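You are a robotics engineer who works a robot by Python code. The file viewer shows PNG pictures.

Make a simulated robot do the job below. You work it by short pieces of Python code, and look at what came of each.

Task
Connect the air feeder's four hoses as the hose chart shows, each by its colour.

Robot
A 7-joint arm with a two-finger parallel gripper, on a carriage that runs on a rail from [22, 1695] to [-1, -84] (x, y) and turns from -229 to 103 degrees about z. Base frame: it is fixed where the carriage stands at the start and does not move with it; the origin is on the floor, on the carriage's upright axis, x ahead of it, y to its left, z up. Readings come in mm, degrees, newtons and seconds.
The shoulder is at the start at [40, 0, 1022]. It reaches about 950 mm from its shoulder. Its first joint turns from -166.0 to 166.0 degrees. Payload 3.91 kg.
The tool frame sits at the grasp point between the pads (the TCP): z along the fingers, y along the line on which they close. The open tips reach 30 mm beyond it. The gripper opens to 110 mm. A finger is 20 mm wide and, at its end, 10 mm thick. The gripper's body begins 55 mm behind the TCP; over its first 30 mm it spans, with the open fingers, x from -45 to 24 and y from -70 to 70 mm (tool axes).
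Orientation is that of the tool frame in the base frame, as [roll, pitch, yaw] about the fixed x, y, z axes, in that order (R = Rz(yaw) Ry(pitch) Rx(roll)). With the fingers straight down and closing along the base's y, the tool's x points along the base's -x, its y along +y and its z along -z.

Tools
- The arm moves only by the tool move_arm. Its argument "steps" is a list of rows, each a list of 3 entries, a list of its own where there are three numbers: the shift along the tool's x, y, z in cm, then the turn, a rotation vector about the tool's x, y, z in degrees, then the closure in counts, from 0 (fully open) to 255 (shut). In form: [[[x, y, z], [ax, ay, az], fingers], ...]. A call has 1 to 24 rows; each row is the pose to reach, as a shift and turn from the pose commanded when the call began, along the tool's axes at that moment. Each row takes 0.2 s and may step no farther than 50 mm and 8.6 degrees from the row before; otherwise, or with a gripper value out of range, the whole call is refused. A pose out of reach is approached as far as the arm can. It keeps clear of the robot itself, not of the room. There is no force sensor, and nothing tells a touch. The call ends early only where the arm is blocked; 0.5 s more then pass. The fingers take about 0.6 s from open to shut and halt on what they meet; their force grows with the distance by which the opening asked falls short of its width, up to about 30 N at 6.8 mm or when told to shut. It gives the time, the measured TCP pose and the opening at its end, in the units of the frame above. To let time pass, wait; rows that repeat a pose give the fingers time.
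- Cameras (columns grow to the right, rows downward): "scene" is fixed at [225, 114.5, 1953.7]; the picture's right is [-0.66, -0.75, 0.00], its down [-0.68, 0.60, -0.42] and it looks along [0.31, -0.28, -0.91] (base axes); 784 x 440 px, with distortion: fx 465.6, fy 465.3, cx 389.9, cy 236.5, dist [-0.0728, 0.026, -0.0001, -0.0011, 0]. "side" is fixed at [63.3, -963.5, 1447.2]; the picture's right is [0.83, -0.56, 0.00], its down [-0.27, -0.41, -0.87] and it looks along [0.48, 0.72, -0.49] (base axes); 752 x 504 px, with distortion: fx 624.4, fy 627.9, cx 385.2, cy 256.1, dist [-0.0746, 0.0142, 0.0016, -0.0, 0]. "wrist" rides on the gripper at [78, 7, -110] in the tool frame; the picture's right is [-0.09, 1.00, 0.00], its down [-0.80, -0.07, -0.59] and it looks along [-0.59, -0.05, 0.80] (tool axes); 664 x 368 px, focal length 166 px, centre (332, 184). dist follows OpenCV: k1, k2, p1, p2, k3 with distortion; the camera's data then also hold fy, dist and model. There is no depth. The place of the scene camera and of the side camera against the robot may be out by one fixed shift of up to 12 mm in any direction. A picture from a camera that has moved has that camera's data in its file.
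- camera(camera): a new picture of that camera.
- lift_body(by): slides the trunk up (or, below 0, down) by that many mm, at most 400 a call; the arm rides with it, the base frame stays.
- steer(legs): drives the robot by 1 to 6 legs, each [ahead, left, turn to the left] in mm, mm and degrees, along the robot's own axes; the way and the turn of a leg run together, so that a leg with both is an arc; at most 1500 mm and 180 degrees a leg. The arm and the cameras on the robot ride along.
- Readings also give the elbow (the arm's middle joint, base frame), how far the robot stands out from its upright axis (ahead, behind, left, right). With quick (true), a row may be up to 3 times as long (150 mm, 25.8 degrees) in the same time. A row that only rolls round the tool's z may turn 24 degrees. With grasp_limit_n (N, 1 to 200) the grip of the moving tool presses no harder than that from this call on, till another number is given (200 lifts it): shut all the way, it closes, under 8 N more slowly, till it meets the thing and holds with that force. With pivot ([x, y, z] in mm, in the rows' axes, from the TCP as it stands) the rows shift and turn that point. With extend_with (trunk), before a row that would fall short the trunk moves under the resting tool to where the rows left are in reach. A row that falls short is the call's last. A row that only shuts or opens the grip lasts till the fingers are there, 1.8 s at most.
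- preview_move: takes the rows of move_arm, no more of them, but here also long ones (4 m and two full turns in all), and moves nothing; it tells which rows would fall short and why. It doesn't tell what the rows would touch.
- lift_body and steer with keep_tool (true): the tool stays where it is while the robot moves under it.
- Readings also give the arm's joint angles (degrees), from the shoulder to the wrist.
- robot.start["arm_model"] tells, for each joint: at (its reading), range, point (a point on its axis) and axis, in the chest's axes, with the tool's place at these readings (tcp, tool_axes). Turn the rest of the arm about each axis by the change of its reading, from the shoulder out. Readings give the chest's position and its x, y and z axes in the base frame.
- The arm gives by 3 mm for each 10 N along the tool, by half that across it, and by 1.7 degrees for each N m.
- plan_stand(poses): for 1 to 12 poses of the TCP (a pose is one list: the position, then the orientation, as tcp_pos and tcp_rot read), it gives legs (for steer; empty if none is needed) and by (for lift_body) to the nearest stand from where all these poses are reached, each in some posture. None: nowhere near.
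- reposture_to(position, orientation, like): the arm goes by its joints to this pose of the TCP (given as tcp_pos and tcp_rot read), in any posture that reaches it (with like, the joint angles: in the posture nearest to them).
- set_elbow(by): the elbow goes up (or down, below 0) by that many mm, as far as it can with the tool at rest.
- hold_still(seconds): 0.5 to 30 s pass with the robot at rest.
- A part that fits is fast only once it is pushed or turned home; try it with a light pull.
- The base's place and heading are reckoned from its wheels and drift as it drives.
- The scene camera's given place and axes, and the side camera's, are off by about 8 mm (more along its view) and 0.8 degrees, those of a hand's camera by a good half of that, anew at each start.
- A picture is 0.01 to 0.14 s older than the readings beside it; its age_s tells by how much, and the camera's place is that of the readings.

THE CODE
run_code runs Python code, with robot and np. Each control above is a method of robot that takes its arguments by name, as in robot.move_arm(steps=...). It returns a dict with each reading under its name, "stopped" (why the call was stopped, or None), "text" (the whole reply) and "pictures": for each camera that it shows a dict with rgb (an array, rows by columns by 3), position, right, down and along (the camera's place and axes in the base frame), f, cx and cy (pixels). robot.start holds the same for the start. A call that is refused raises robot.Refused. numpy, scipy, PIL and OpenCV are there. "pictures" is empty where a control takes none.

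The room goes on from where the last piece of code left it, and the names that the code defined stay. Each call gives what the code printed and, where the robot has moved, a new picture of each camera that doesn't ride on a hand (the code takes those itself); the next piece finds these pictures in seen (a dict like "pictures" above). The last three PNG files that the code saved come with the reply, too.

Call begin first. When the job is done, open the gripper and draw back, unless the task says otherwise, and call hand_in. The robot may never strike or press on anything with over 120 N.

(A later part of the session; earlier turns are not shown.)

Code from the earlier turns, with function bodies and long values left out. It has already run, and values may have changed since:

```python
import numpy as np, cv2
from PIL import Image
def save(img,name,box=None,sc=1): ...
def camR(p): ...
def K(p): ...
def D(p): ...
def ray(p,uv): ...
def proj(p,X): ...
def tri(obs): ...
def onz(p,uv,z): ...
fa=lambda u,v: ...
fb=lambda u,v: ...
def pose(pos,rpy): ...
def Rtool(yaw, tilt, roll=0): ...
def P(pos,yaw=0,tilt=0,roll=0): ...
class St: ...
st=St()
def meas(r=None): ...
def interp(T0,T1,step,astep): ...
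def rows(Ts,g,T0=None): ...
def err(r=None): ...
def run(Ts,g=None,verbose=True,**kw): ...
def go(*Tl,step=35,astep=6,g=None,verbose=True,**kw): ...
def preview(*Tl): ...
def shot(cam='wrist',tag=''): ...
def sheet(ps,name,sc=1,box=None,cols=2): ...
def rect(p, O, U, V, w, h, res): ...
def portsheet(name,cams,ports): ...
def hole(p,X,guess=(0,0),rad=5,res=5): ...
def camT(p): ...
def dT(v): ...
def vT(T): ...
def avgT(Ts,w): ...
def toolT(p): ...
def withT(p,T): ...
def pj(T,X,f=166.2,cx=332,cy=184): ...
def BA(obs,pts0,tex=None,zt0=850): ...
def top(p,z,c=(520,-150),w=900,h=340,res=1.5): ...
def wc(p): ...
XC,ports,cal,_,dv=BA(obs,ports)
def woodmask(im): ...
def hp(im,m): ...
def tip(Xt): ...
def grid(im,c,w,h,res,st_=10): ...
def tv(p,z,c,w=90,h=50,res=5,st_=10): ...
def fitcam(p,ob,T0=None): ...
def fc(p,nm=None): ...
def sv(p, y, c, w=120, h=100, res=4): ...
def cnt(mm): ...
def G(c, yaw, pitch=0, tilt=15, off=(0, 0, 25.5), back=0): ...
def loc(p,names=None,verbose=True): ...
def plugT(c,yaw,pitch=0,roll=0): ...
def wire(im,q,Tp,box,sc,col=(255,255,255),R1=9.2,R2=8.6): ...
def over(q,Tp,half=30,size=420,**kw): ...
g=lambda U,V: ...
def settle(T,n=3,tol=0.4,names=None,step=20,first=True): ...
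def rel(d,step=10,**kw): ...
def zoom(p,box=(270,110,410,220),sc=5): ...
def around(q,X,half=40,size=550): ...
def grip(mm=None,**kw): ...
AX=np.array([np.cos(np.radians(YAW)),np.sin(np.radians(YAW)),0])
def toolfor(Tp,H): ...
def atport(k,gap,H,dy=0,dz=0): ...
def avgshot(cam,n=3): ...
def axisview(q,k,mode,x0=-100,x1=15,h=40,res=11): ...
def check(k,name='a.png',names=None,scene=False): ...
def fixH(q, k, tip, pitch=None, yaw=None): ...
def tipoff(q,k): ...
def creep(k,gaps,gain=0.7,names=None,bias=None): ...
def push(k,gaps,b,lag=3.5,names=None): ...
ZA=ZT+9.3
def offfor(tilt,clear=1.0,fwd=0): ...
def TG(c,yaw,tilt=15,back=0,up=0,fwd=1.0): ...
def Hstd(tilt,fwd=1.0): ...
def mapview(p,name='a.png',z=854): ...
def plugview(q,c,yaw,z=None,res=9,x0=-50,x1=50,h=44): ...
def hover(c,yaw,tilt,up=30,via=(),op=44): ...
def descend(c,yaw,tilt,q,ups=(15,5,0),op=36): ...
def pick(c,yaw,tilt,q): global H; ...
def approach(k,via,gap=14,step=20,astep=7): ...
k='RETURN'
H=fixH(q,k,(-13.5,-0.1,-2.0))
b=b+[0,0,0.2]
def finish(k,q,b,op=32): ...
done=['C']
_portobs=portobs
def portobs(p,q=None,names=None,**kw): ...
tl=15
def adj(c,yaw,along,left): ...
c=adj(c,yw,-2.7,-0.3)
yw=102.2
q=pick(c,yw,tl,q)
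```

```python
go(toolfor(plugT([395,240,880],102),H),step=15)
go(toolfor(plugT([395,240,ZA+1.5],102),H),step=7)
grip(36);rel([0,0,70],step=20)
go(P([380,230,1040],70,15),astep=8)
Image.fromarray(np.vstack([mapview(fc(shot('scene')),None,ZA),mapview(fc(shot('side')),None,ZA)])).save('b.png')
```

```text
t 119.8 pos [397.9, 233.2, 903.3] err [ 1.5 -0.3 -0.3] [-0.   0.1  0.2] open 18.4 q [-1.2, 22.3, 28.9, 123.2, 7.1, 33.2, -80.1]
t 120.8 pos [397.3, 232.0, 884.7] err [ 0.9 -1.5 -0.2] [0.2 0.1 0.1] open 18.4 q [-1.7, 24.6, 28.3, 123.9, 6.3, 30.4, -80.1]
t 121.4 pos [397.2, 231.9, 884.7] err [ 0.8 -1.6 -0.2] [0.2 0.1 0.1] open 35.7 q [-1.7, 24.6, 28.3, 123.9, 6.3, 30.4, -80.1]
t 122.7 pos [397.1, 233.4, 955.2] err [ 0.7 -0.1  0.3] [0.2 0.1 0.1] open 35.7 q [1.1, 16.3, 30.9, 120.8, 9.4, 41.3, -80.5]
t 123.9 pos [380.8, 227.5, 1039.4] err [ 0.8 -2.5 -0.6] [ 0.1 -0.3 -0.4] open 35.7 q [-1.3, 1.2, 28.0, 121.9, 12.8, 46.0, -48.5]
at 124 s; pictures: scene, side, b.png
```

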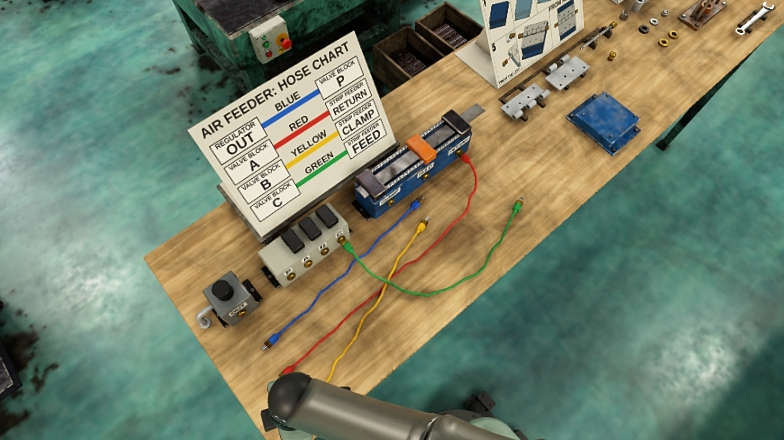

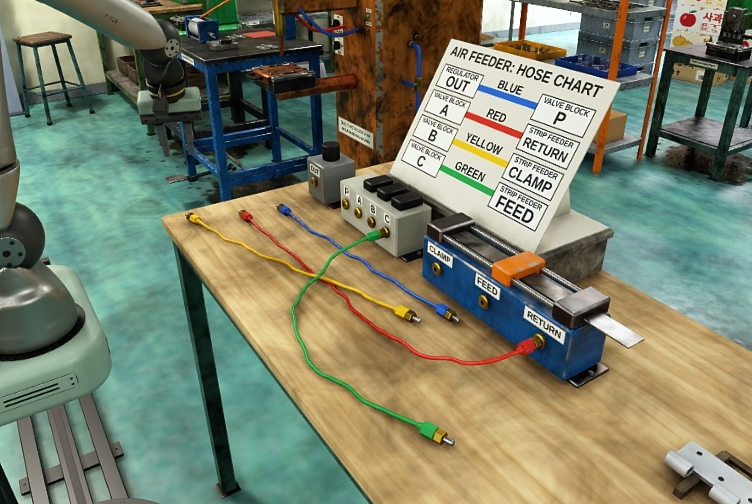

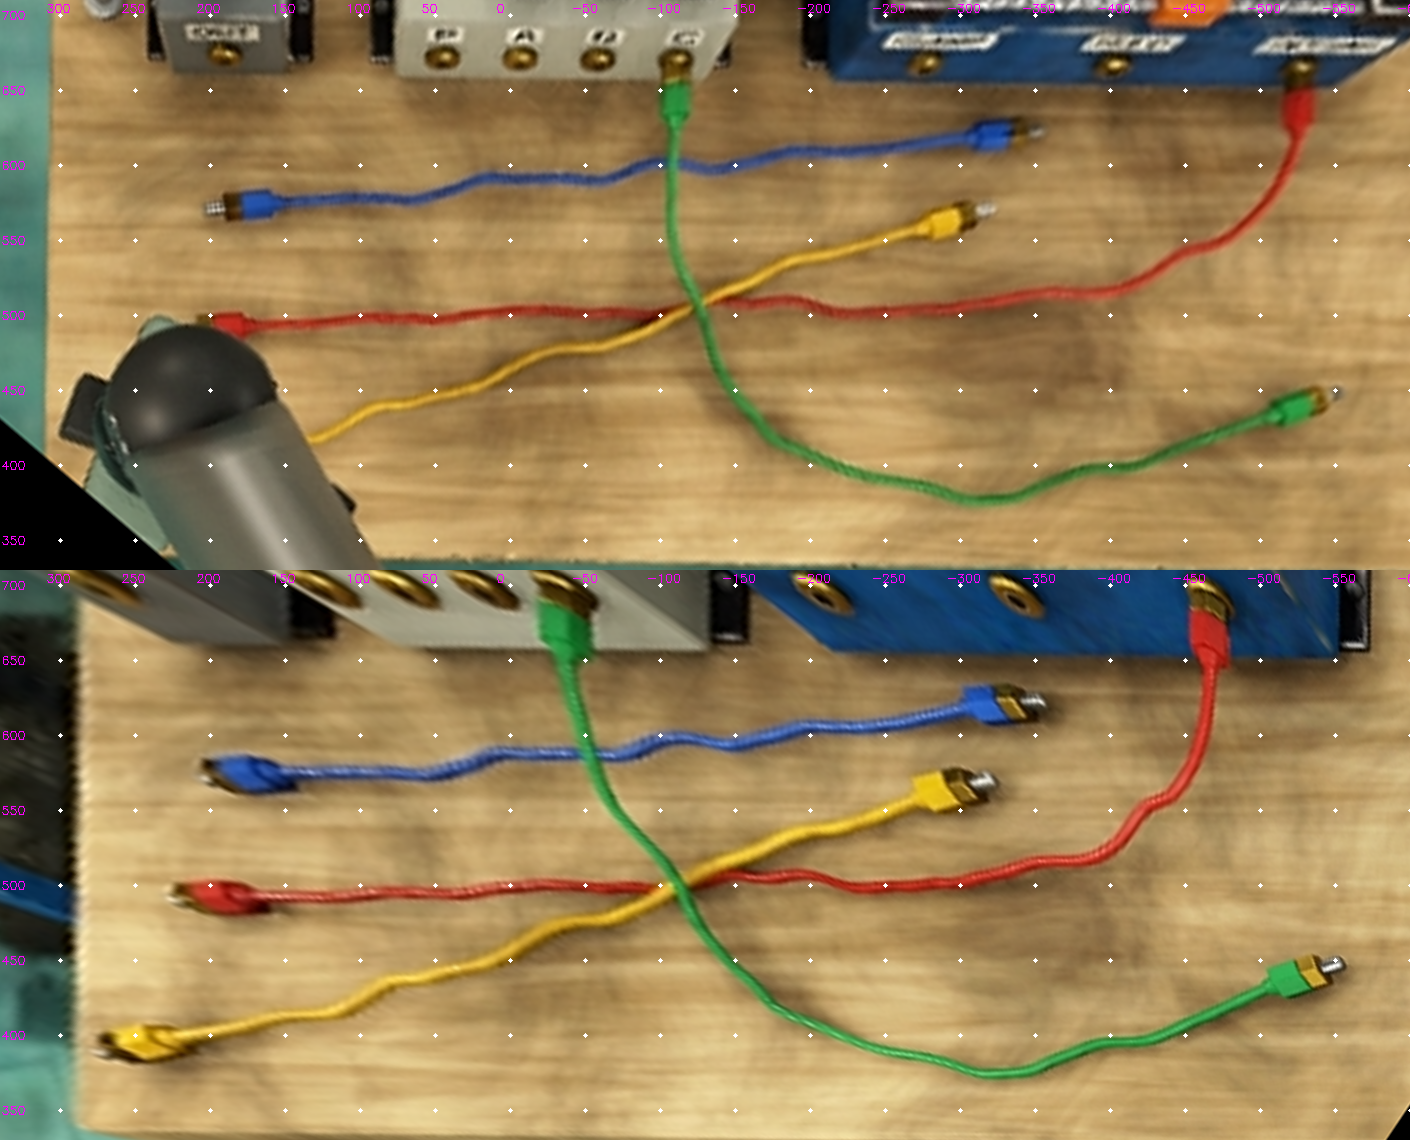

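```python
c=(561.5,-288);yw=-76;tl=15
q=hover(c,yw,tl,via=[P([470,0,1040],0,15),TG(c,yw,tl,up=140)])
```

```text
every row is in reach
t 129.0 pos [560.9, -277.7, 911.4] err [ 1.2  3.3 -1.7] [-0.2 -0.1  0.1] open 44.3 q [18.4, 36.1, -7.8, 93.4, -10.9, 41.8, 59.2]
146 ['CLAMP'] res [0.0, -0.02] tcp-cmd [ 1.   3.1 -1.8]
at 129 s; pictures: scene, side, a.png
```

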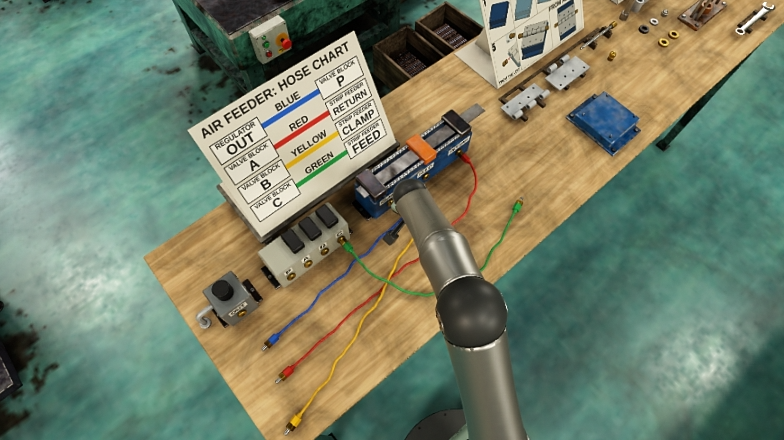

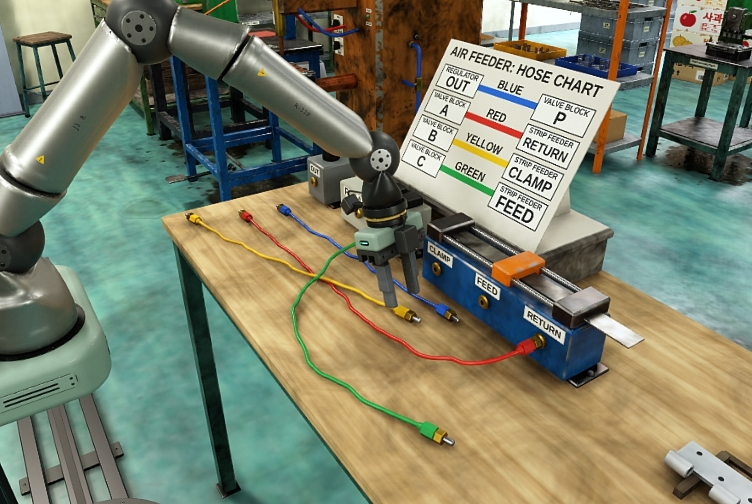

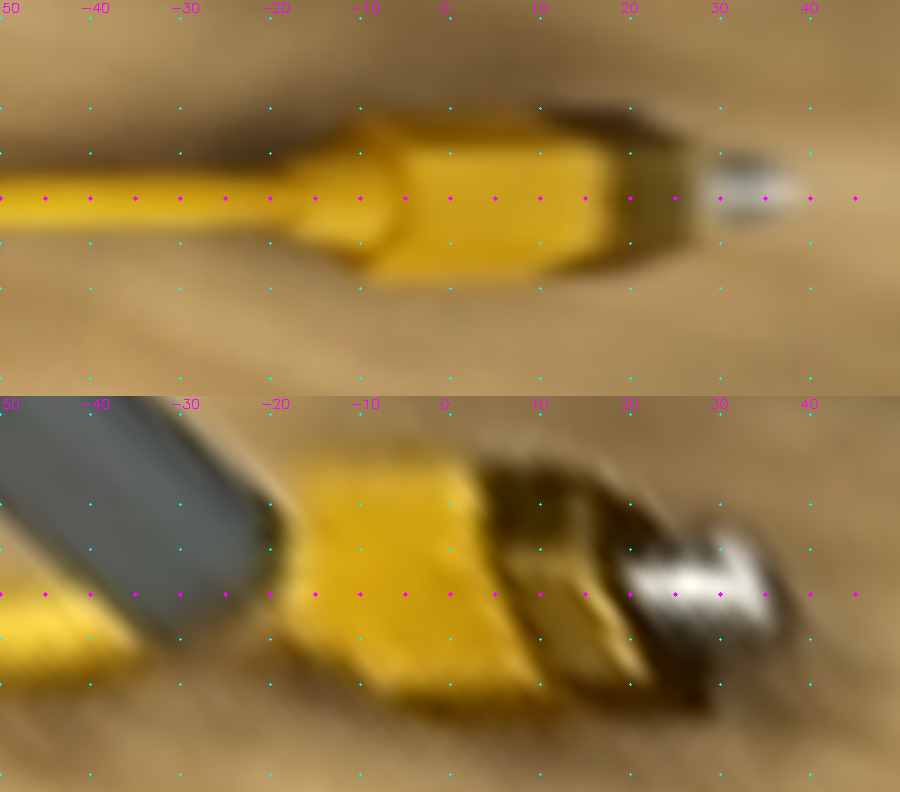

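```python
c=adj(c,yw,0.3,0.2);yw=-75.3
q=pick(c,yw,tl,q)
import shutil;shutil.copy('a.png','c.png')
k='CLAMP'
if 15<st.last['opening']<20:
    q,d=approach(k,[plugT([552,-300,900],-55),plugT([550,-285,905],-10)])
```

```text
up 15 off [-0.4  0.1 -0.2] bias [-0.7 -2.2  1.2]
up 5 off [-0.8 -1.1  0.7] bias [-0.4 -2.3  1.4]
up 0 off [ 0.5 -0.9 -0.7] bias [ 0.2 -1.5  0.9]
t 132.3 pos [561.1, -283.0, 883.1] err [ 1.  -0.3 -0.8] [-0.2 -0.1 -0.1] open 18.5 q [18.8, 38.8, -7.9, 94.0, -10.9, 38.4, 58.9]
H [-0.1  0.  23.5]
t 133.5 pos [559.9, -282.3, 908.8] err [-0.2  0.4 -0.1] [-0.2 -0.1 -0.1] open 18.5 q [18.7, 36.3, -7.9, 93.4, -10.6, 41.3, 58.3]
every row is in reach
t 136.5 pos [591.3, -262.8, 923.8] err [ 0.8 -1.1  1.1] [-0.1  0.1  0.2] open 18.5 q [44.4, 38.0, 24.1, 91.1, -12.6, 40.5, -17.5]
155 ['B', 'A'] res [0.01, 0.03, -0.0, -0.05] tcp-cmd [ 0.3 -0.9  0.1]
model tip along,left,up [-13.8  -0.8   0. ]
at 137 s; pictures: scene, side, c.png, a.png
```

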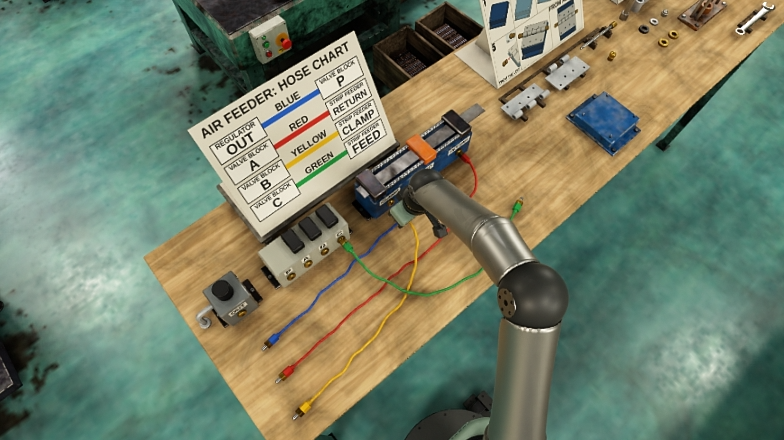

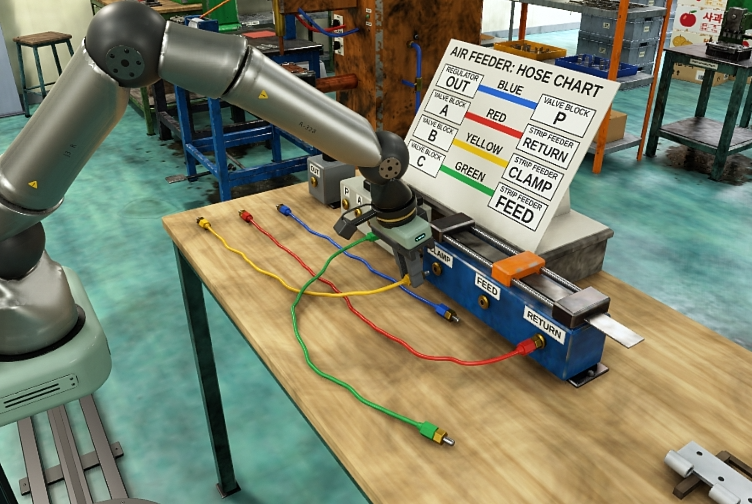

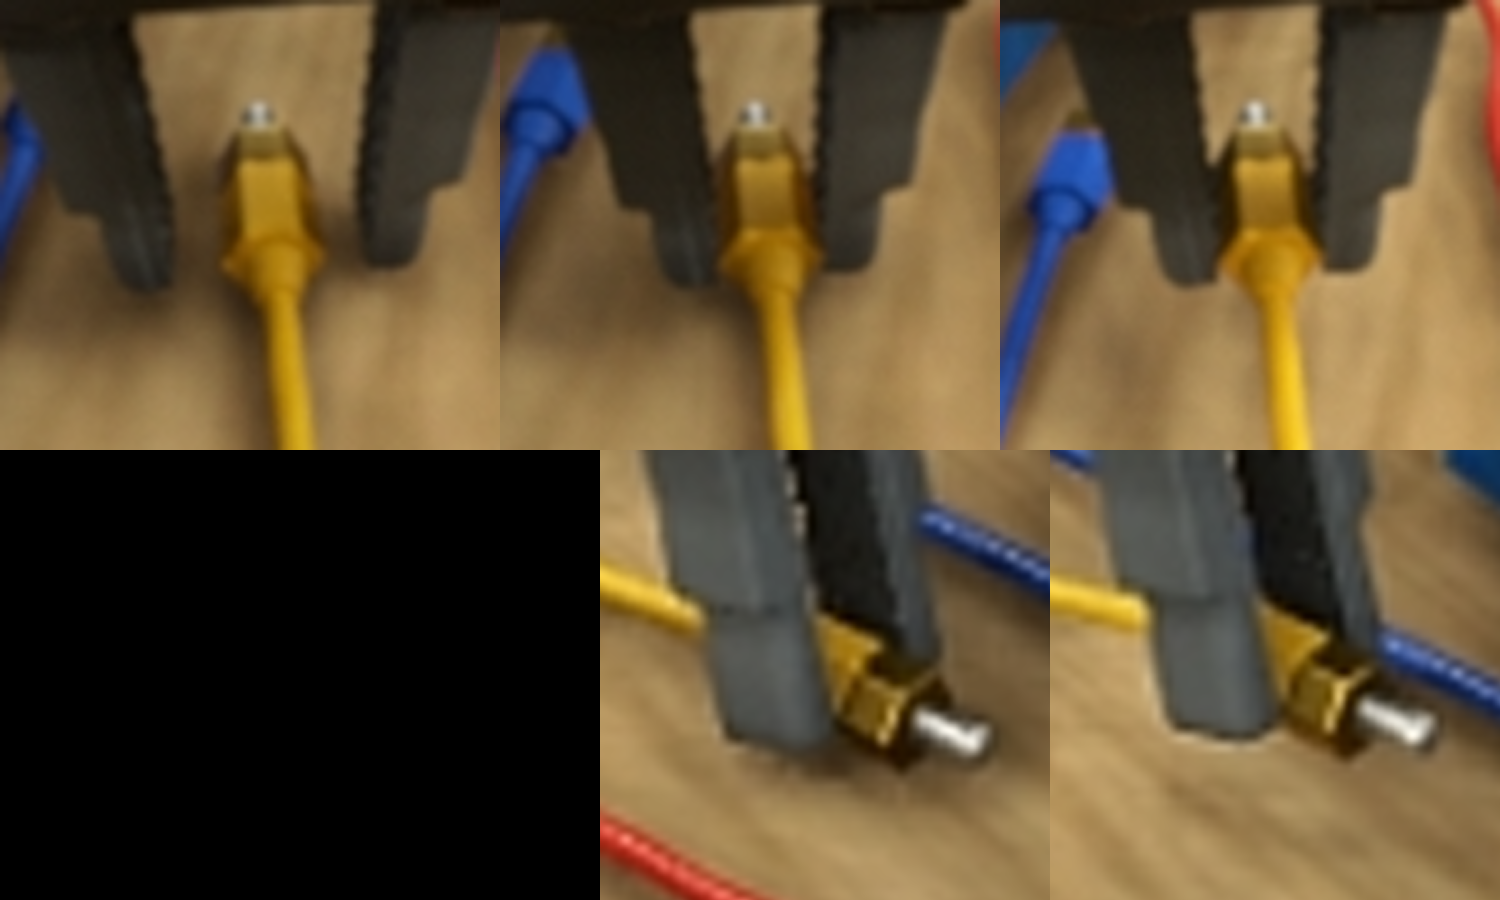

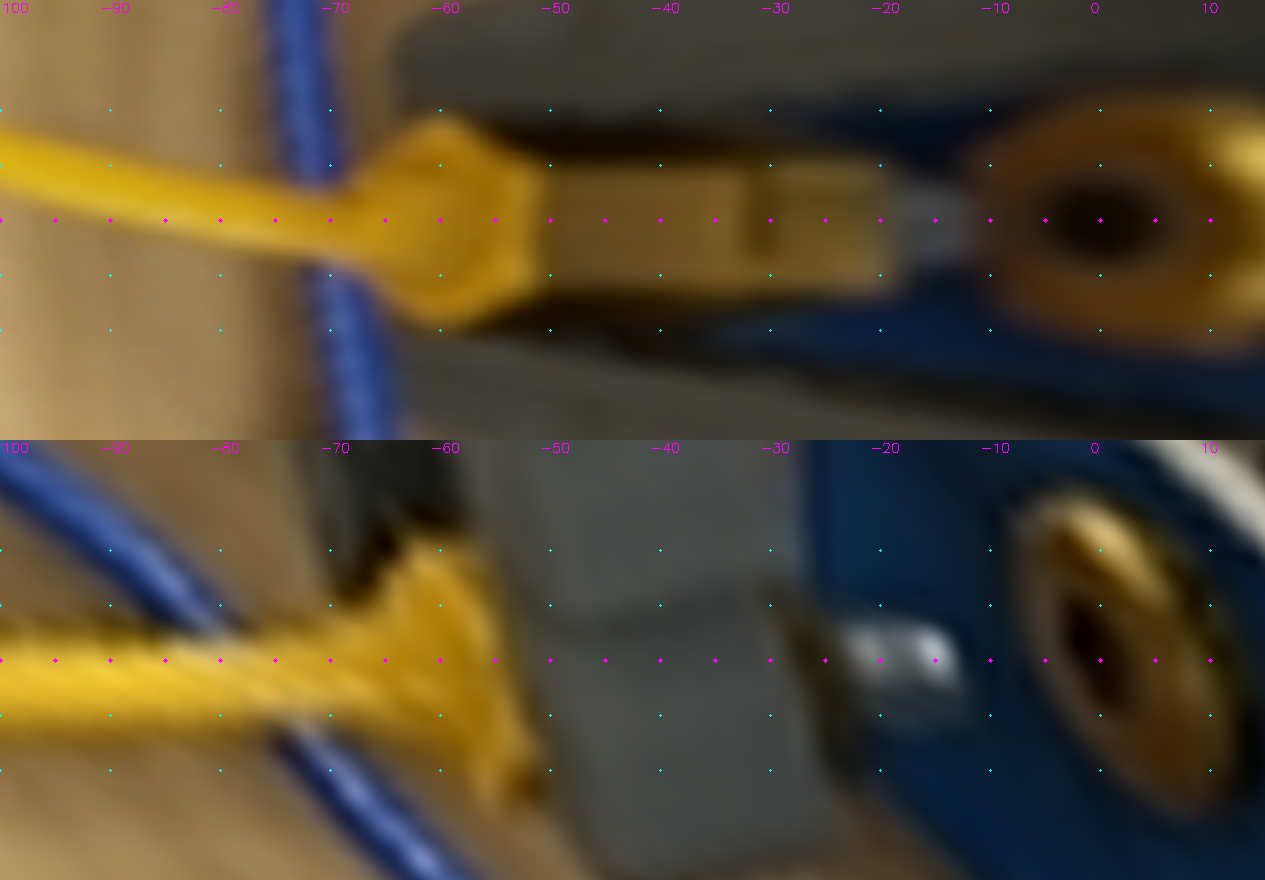

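```python
def insert(k,q,tip,pitch=None):
    global H
    b0=st.T[:3,3]-q['T'][:3,3];b0=(b0-AX*(b0@AX))*0.6
    H=fixH(q,k,tip,pitch=pitch)
    q,b=creep(k,[12,9,6,3,1.5],bias=b0)
    qa=q
    q=push(k,[-1,-3,-6],b,lag=3.2)
    if tipoff(q,k)[0]>3.5: q=push(k,[-9,-12,-14,-16,-18,-19,-20,-21,-22,-23,-24],b,lag=7.9)
    q,d=check(k)
    Image.fromarray(np.hstack([zoom(x,(310,135,370,210),7) for x in (qa,q)])).save('b.png')
    return q,b
q,b=insert(k,q,(-13.8,-0.6,-1.4))
```

```text
157 gap asked 12 tip [-11.2   0.4  -0.8] bias [ 0.   0.5 -0.1] open 18.5 reading err [ 1.7  0.4 -1.9]
158 gap asked 9 tip [-7.6 -0.3  0.1] bias [0.  0.2 0.5] open 18.5 reading err [ 2.2 -1.   0.1]
159 gap asked 6 tip [-4.6 -0.1 -0.3] bias [0.  0.4 0.4] open 18.5 reading err [ 0.2 -1.4 -0.5]
160 gap asked 3 tip [-2.3 -0.1  0.4] bias [0.  0.5 0.7] open 18.5 reading err [ 1.6 -0.4 -0.6]
161 gap asked 1.5 tip [-1.4  0.7  0.2] bias [0.  0.6 0.4] open 18.5 reading err [ 0.1 -0.3 -0.2]
162 depth asked 1 tip [ 1.6 -0.6 -0.5] open 18.5 reading err [ 1.7 -0.2 -0.6] [-0.1  0.1  0.2]
163 depth asked 3 tip [ 2.9 -0.2 -0.1] open 18.5 reading err [ 0.3 -0.8  0.2] [-0.2  0.2  0. ]
164 depth asked 6 tip [ 5.3 -0.1 -0.1] open 18.5 reading err [-1.1 -0.  -0.6] [-0.2  0.5 -0.2]
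165 depth asked 9 tip [ 8.1 -0.2 -0.1] open 18.5 reading err [-1.9 -0.2  0.1] [-0.2  0.5 -0.2]
166 depth asked 12 tip [ 9.4 -0.1 -0.2] open 18.5 reading err [-3.2 -1.   0.4] [0.  0.8 0. ]
167 depth asked 14 tip [ 9.9 -0.2 -0.2] open 18.5 reading err [-2.4 -0.4  2.1] [0.1 0.9 0. ]
168 depth asked 16 tip [10.4 -0.1 -0.1] open 18.5 reading err [-5.1 -0.1  0.7] [0.2 1.  0.2]
169 depth asked 18 tip [13.9 -0.2 -0.1] open 18.5 reading err [-3.1 -0.9  0.4] [0.1 0.8 0.1]
170 depth asked 19 tip [14.4 -0.1 -0.1] open 18.5 reading err [-3.6 -0.9  0.5] [0.1 0.9 0. ]
171 depth asked 20 tip [14.4 -0.2 -0.1] open 18.5 reading err [-4.6 -0.8  0.5] [0.1 0.8 0. ]
172 depth asked 21 tip [14.5 -0.2 -0.2] open 18.5 reading err [-6.2 -0.6  0.1] [0.1 1.2 0. ]
173 depth asked 22 tip [14.7 -0.  -0.6] open 18.3 reading err [-6.8 -0.6 -0.1] [0.  1.3 0.1]
174 depth asked 23 tip [15.5 -0.6 -1.3] open 18.5 reading err [-7.7 -0.6 -0.2] [0.  1.4 0. ]
175 depth asked 24 tip [15.7 -0.8 -1.4] open 18.5 reading err [-8.3 -0.6 -0.7] [0.1 1.5 0. ]
lagging
176 ['FEED'] res [-0.03, -0.03] tcp-cmd [-7.9 -0.8 -0.8]
model tip along,left,up [15.7 -0.8 -1.4]
at 146 s; pictures: scene, side, a.png, b.png
```

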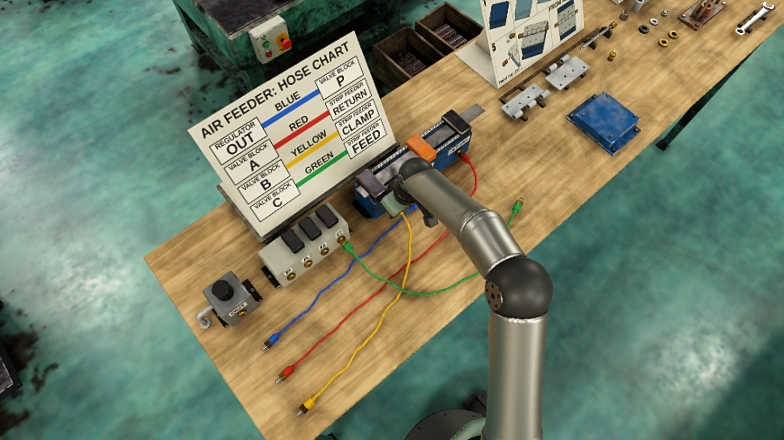

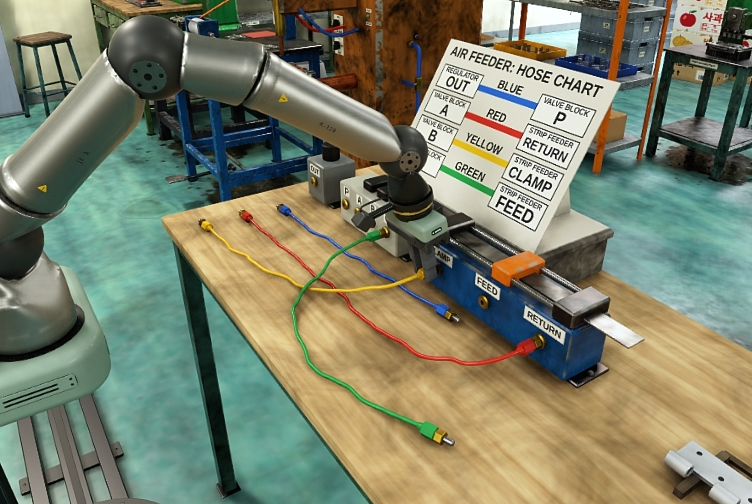

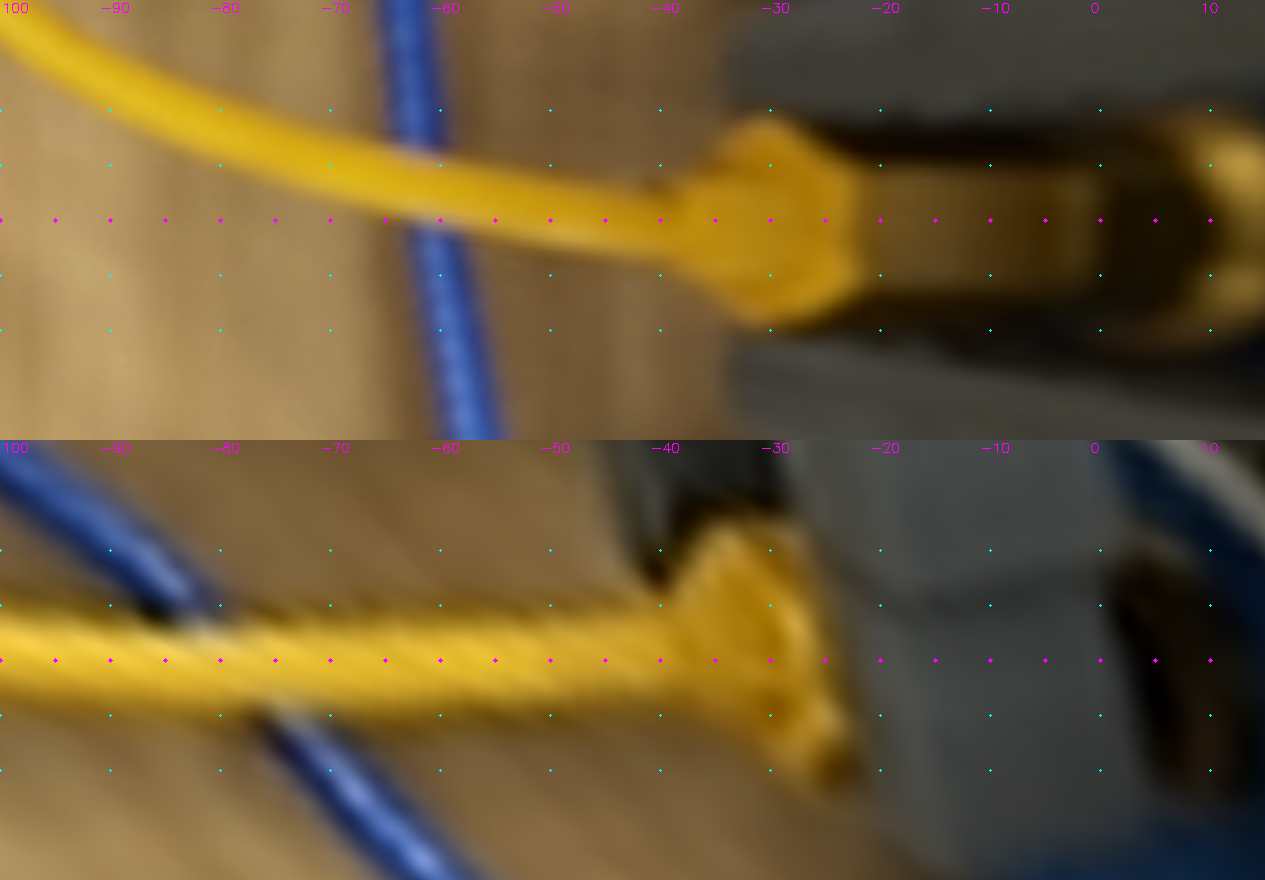

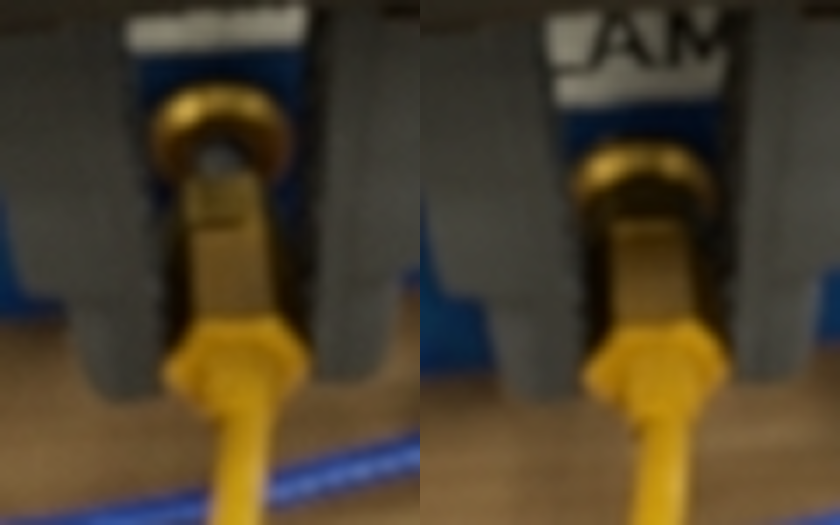

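```python
if finish(k,q,b):
    go(P([540,-250,1030],0,15),P([450,-330,1100],-20,15),astep=8)
    Image.fromarray(np.vstack([mapview(fc(shot('scene')),None,ZA),mapview(fc(shot('side')),None,ZA)])).save('a.png')
```

```text
178 depth asked 17.675727331034228 tip [15.  -0.2 -0.8] open 18.3 reading err [-2.2 -0.5 -1.1] [-0.1  0.9 -0.1]
179 depth asked 13.175727331034228 tip [14.9 -0.2 -0.7] open 18.3 reading err [ 1.6 -0.6 -0.7] [-0.1  0.2 -0. ]
180 depth asked 15.675727331034228 tip [14.9 -0.2 -0.7] open 18.3 reading err [-1.  -0.5 -0.8] [-0.1  0.2 -0. ]
t 149.1 pos [607.7, -262.1, 971.3] err [ 0.5 -0.1 -1.3] [-0.1  0.2 -0. ] open 31.3 q [43.1, 36.4, 24.2, 85.0, -11.1, 47.8, -17.7]
182 ['FEED', 'B'] res [0.01, 0.02, 0.01, -0.02] tcp-cmd [ 0.4  0.  -0.8]
t 150.9 pos [452.4, -332.4, 1099.5] err [ 2.4 -2.4 -0.5] [ 0.3 -0.1 -0. ] open 31.3 q [58.6, 14.6, 21.1, 95.5, -0.3, 56.7, -18.6]
at 151 s; pictures: scene, side, b.png, a.png
```

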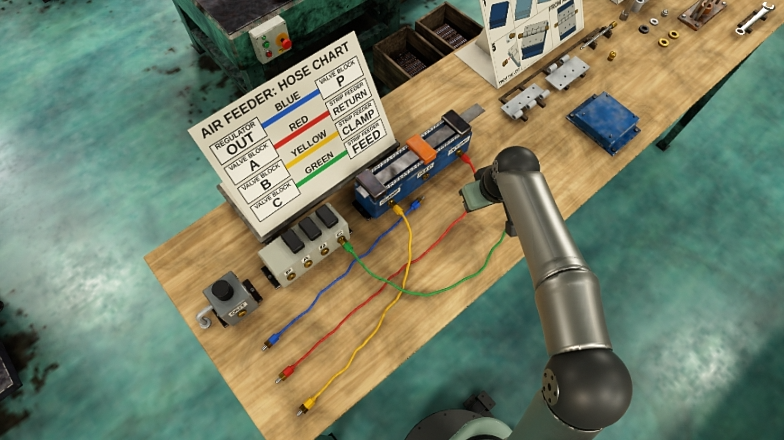

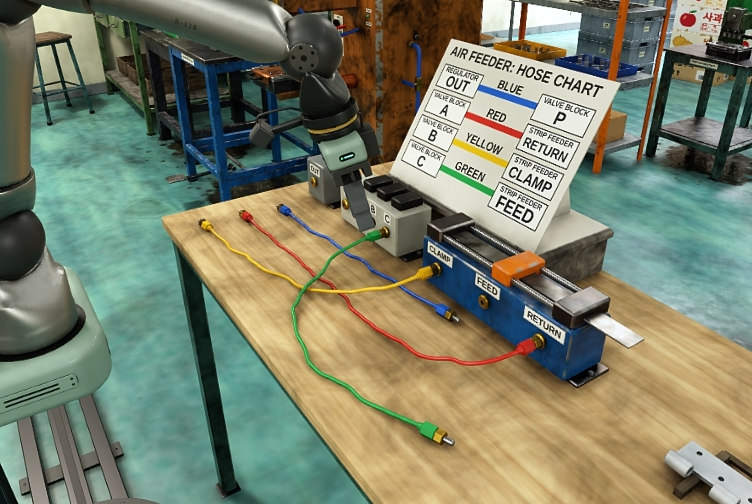

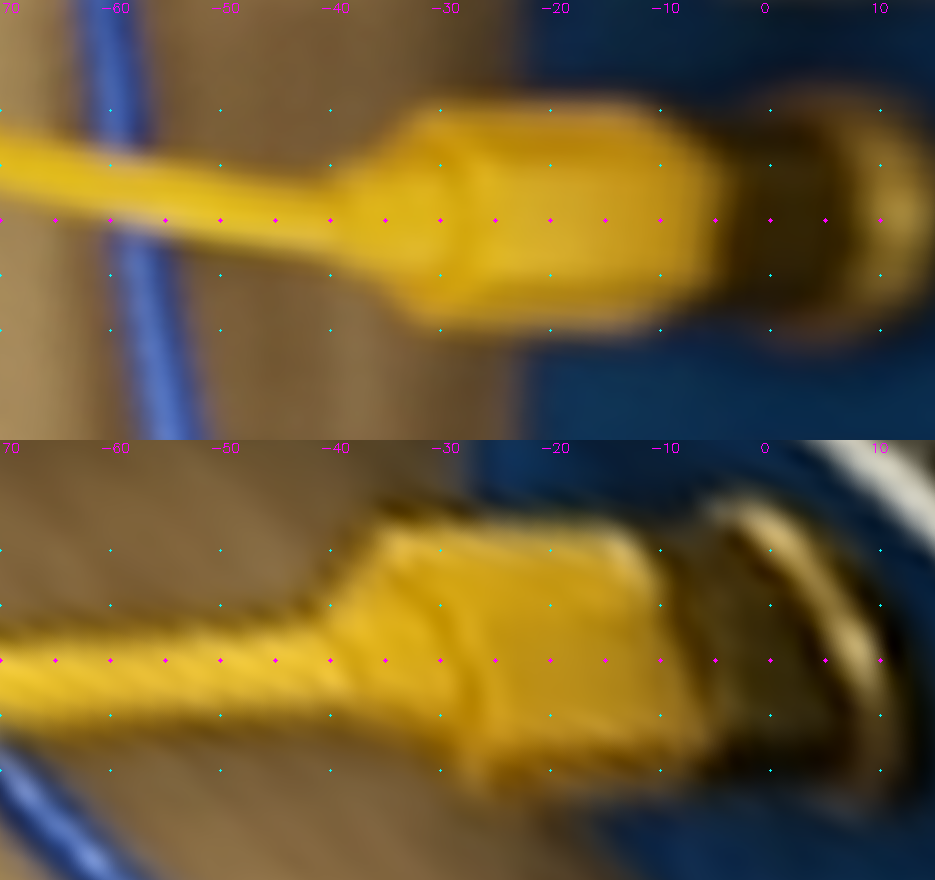

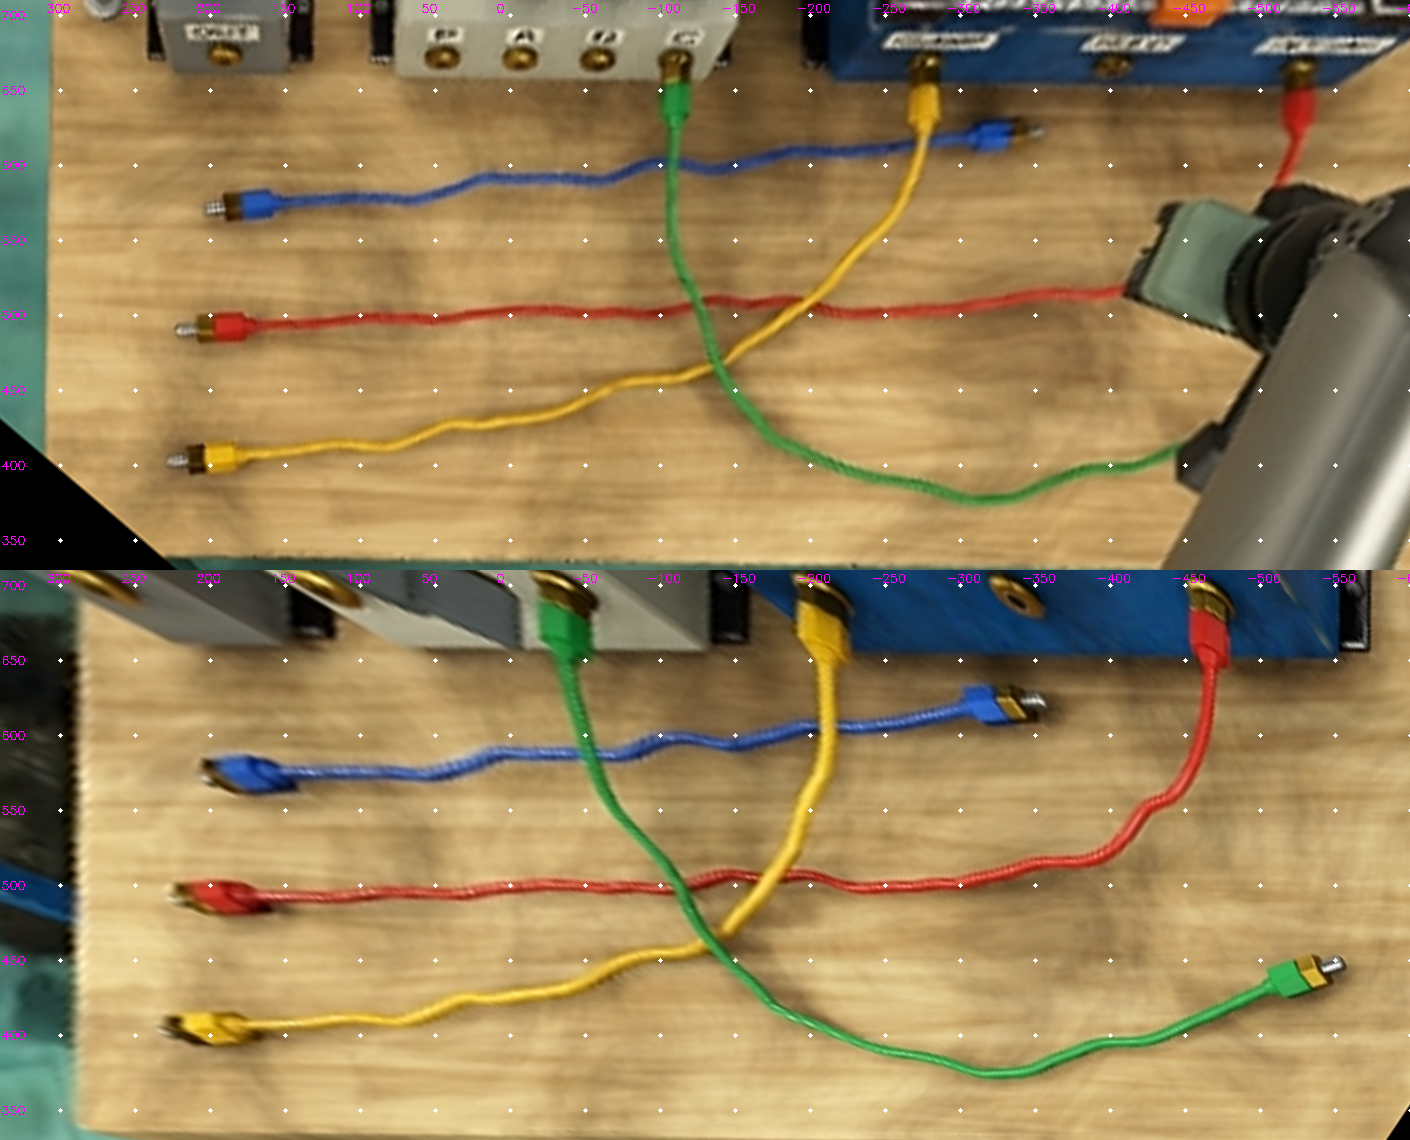

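```python
ZA=859.0
def offfor(tilt,clear=1.2,fwd=0):
    t=np.radians(tilt);h=30*np.cos(t)+10*np.sin(t)+clear-8.6
    return np.array([0,0,h/np.cos(t)])+fwd*np.array([-np.cos(t),0,np.sin(t)])
c=(491.5,186);yw=92.5;tl=15
q=hover(c,yw,tl,via=[P([470,-50,1060],30,15),TG(c,yw,tl,up=120)])
```

```text
every row is in reach
t 155.4 pos [492.4, 178.1, 911.9] err [ 0.6 -0.4 -1.3] [ 0.  -0.3  0.1] open 44.3 q [21.1, 33.7, 46.4, 111.5, -14.7, 40.0, -62.6]
185 ['OUT'] res [0.0, 0.01] tcp-cmd [ 0.8 -0.5 -0.8]
at 155 s; pictures: scene, side, a.png
```

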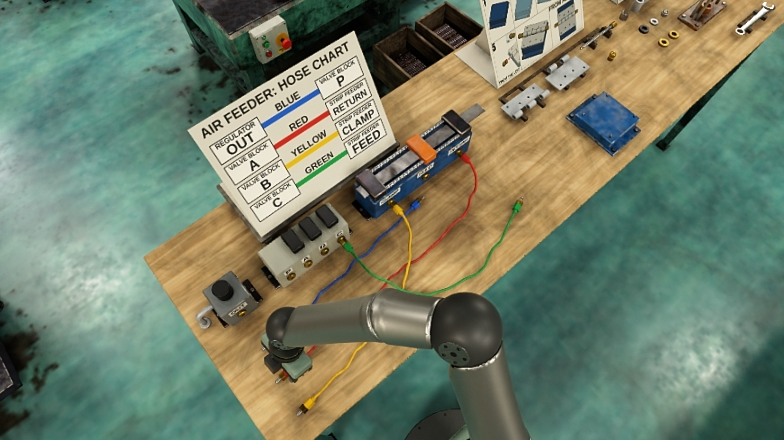

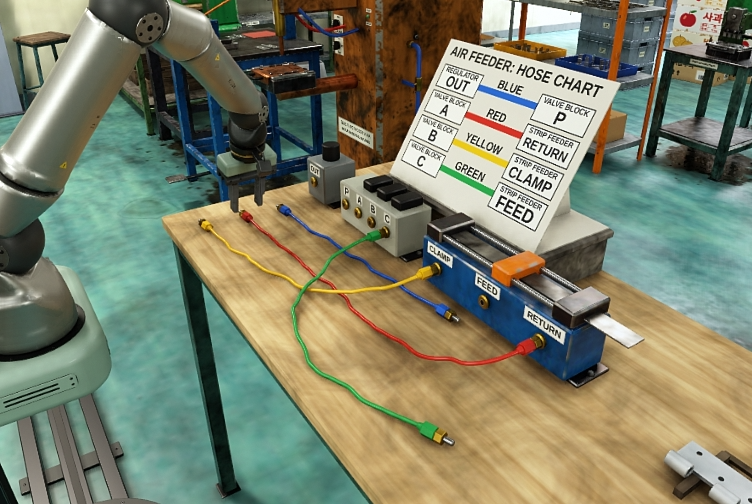

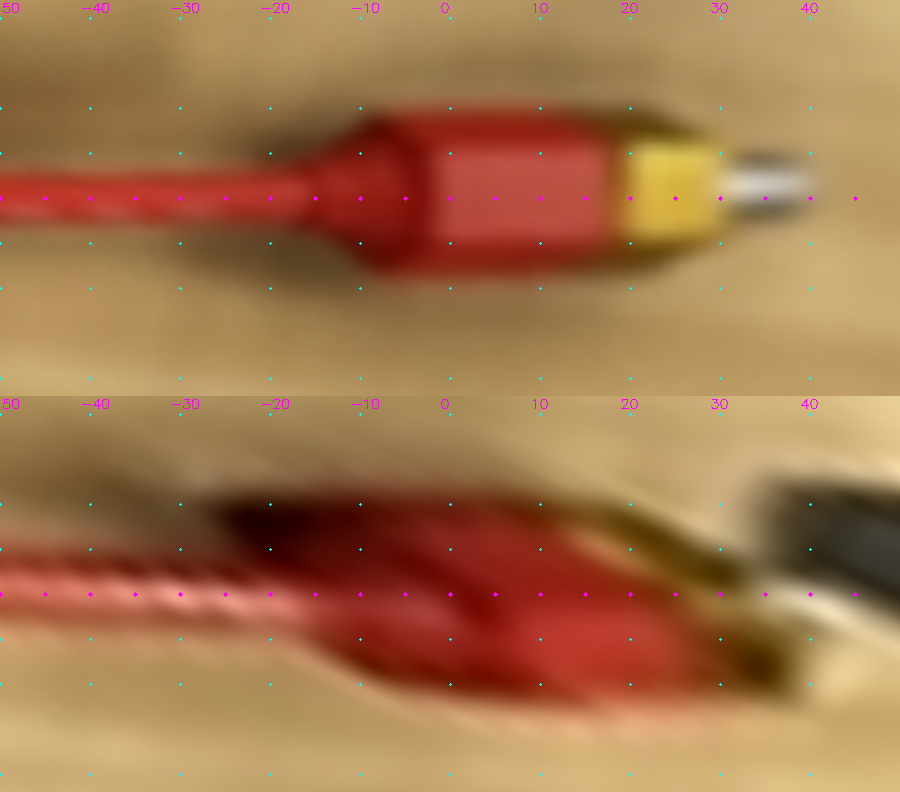

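```python
c=adj(c,yw,1.5,0.5);yw=93.3
q=pick(c,yw,tl,q);shutil.copy('a.png','c.png')
k='A'
if 15<st.last['opening']<20:
    q,d=approach(k,[plugT([505,140,885],70),plugT([525,70,895],40),plugT([550,15,903],10)])
```

```text
up 15 off [ 0.2 -0.2 -0.2] bias [-0.5  0.3  0.6]
up 5 off [ 0.5  0.3 -1.1] bias [-0.7  0.5  0.8]
up 0 off [0.2 0.2 0.1] bias [-1.   0.3  1.6]
t 158.7 pos [491.7, 180.4, 882.3] err [ 1.4  0.1 -2.4] [-0.1 -0.   0.1] open 18.2 q [18.7, 36.6, 43.9, 112.1, -17.0, 36.9, -61.9]
H [-0.8  0.  25.2]
t 159.9 pos [491.4, 181.0, 911.1] err [1.1 0.7 1.4] [-0.1 -0.   0.1] open 18.2 q [20.6, 33.9, 46.2, 111.3, -14.9, 40.3, -62.9]
every row is in reach
t 163.9 pos [594.0, -0.5, 924.5] err [1.7 1.  0.1] [-0.4 -0.2 -0. ] open 18.2 q [7.0, 28.1, 8.9, 105.0, -8.8, 32.3, 7.9]
194 ['B', 'P', 'OUT'] res [0.01, 0.05, -0.01, -0.08, 0.01, 0.06] tcp-cmd [1.2 0.4 0.7]
model tip along,left,up [-12.7   0.3   0.8]
at 164 s; pictures: scene, side, c.png, a.png
```

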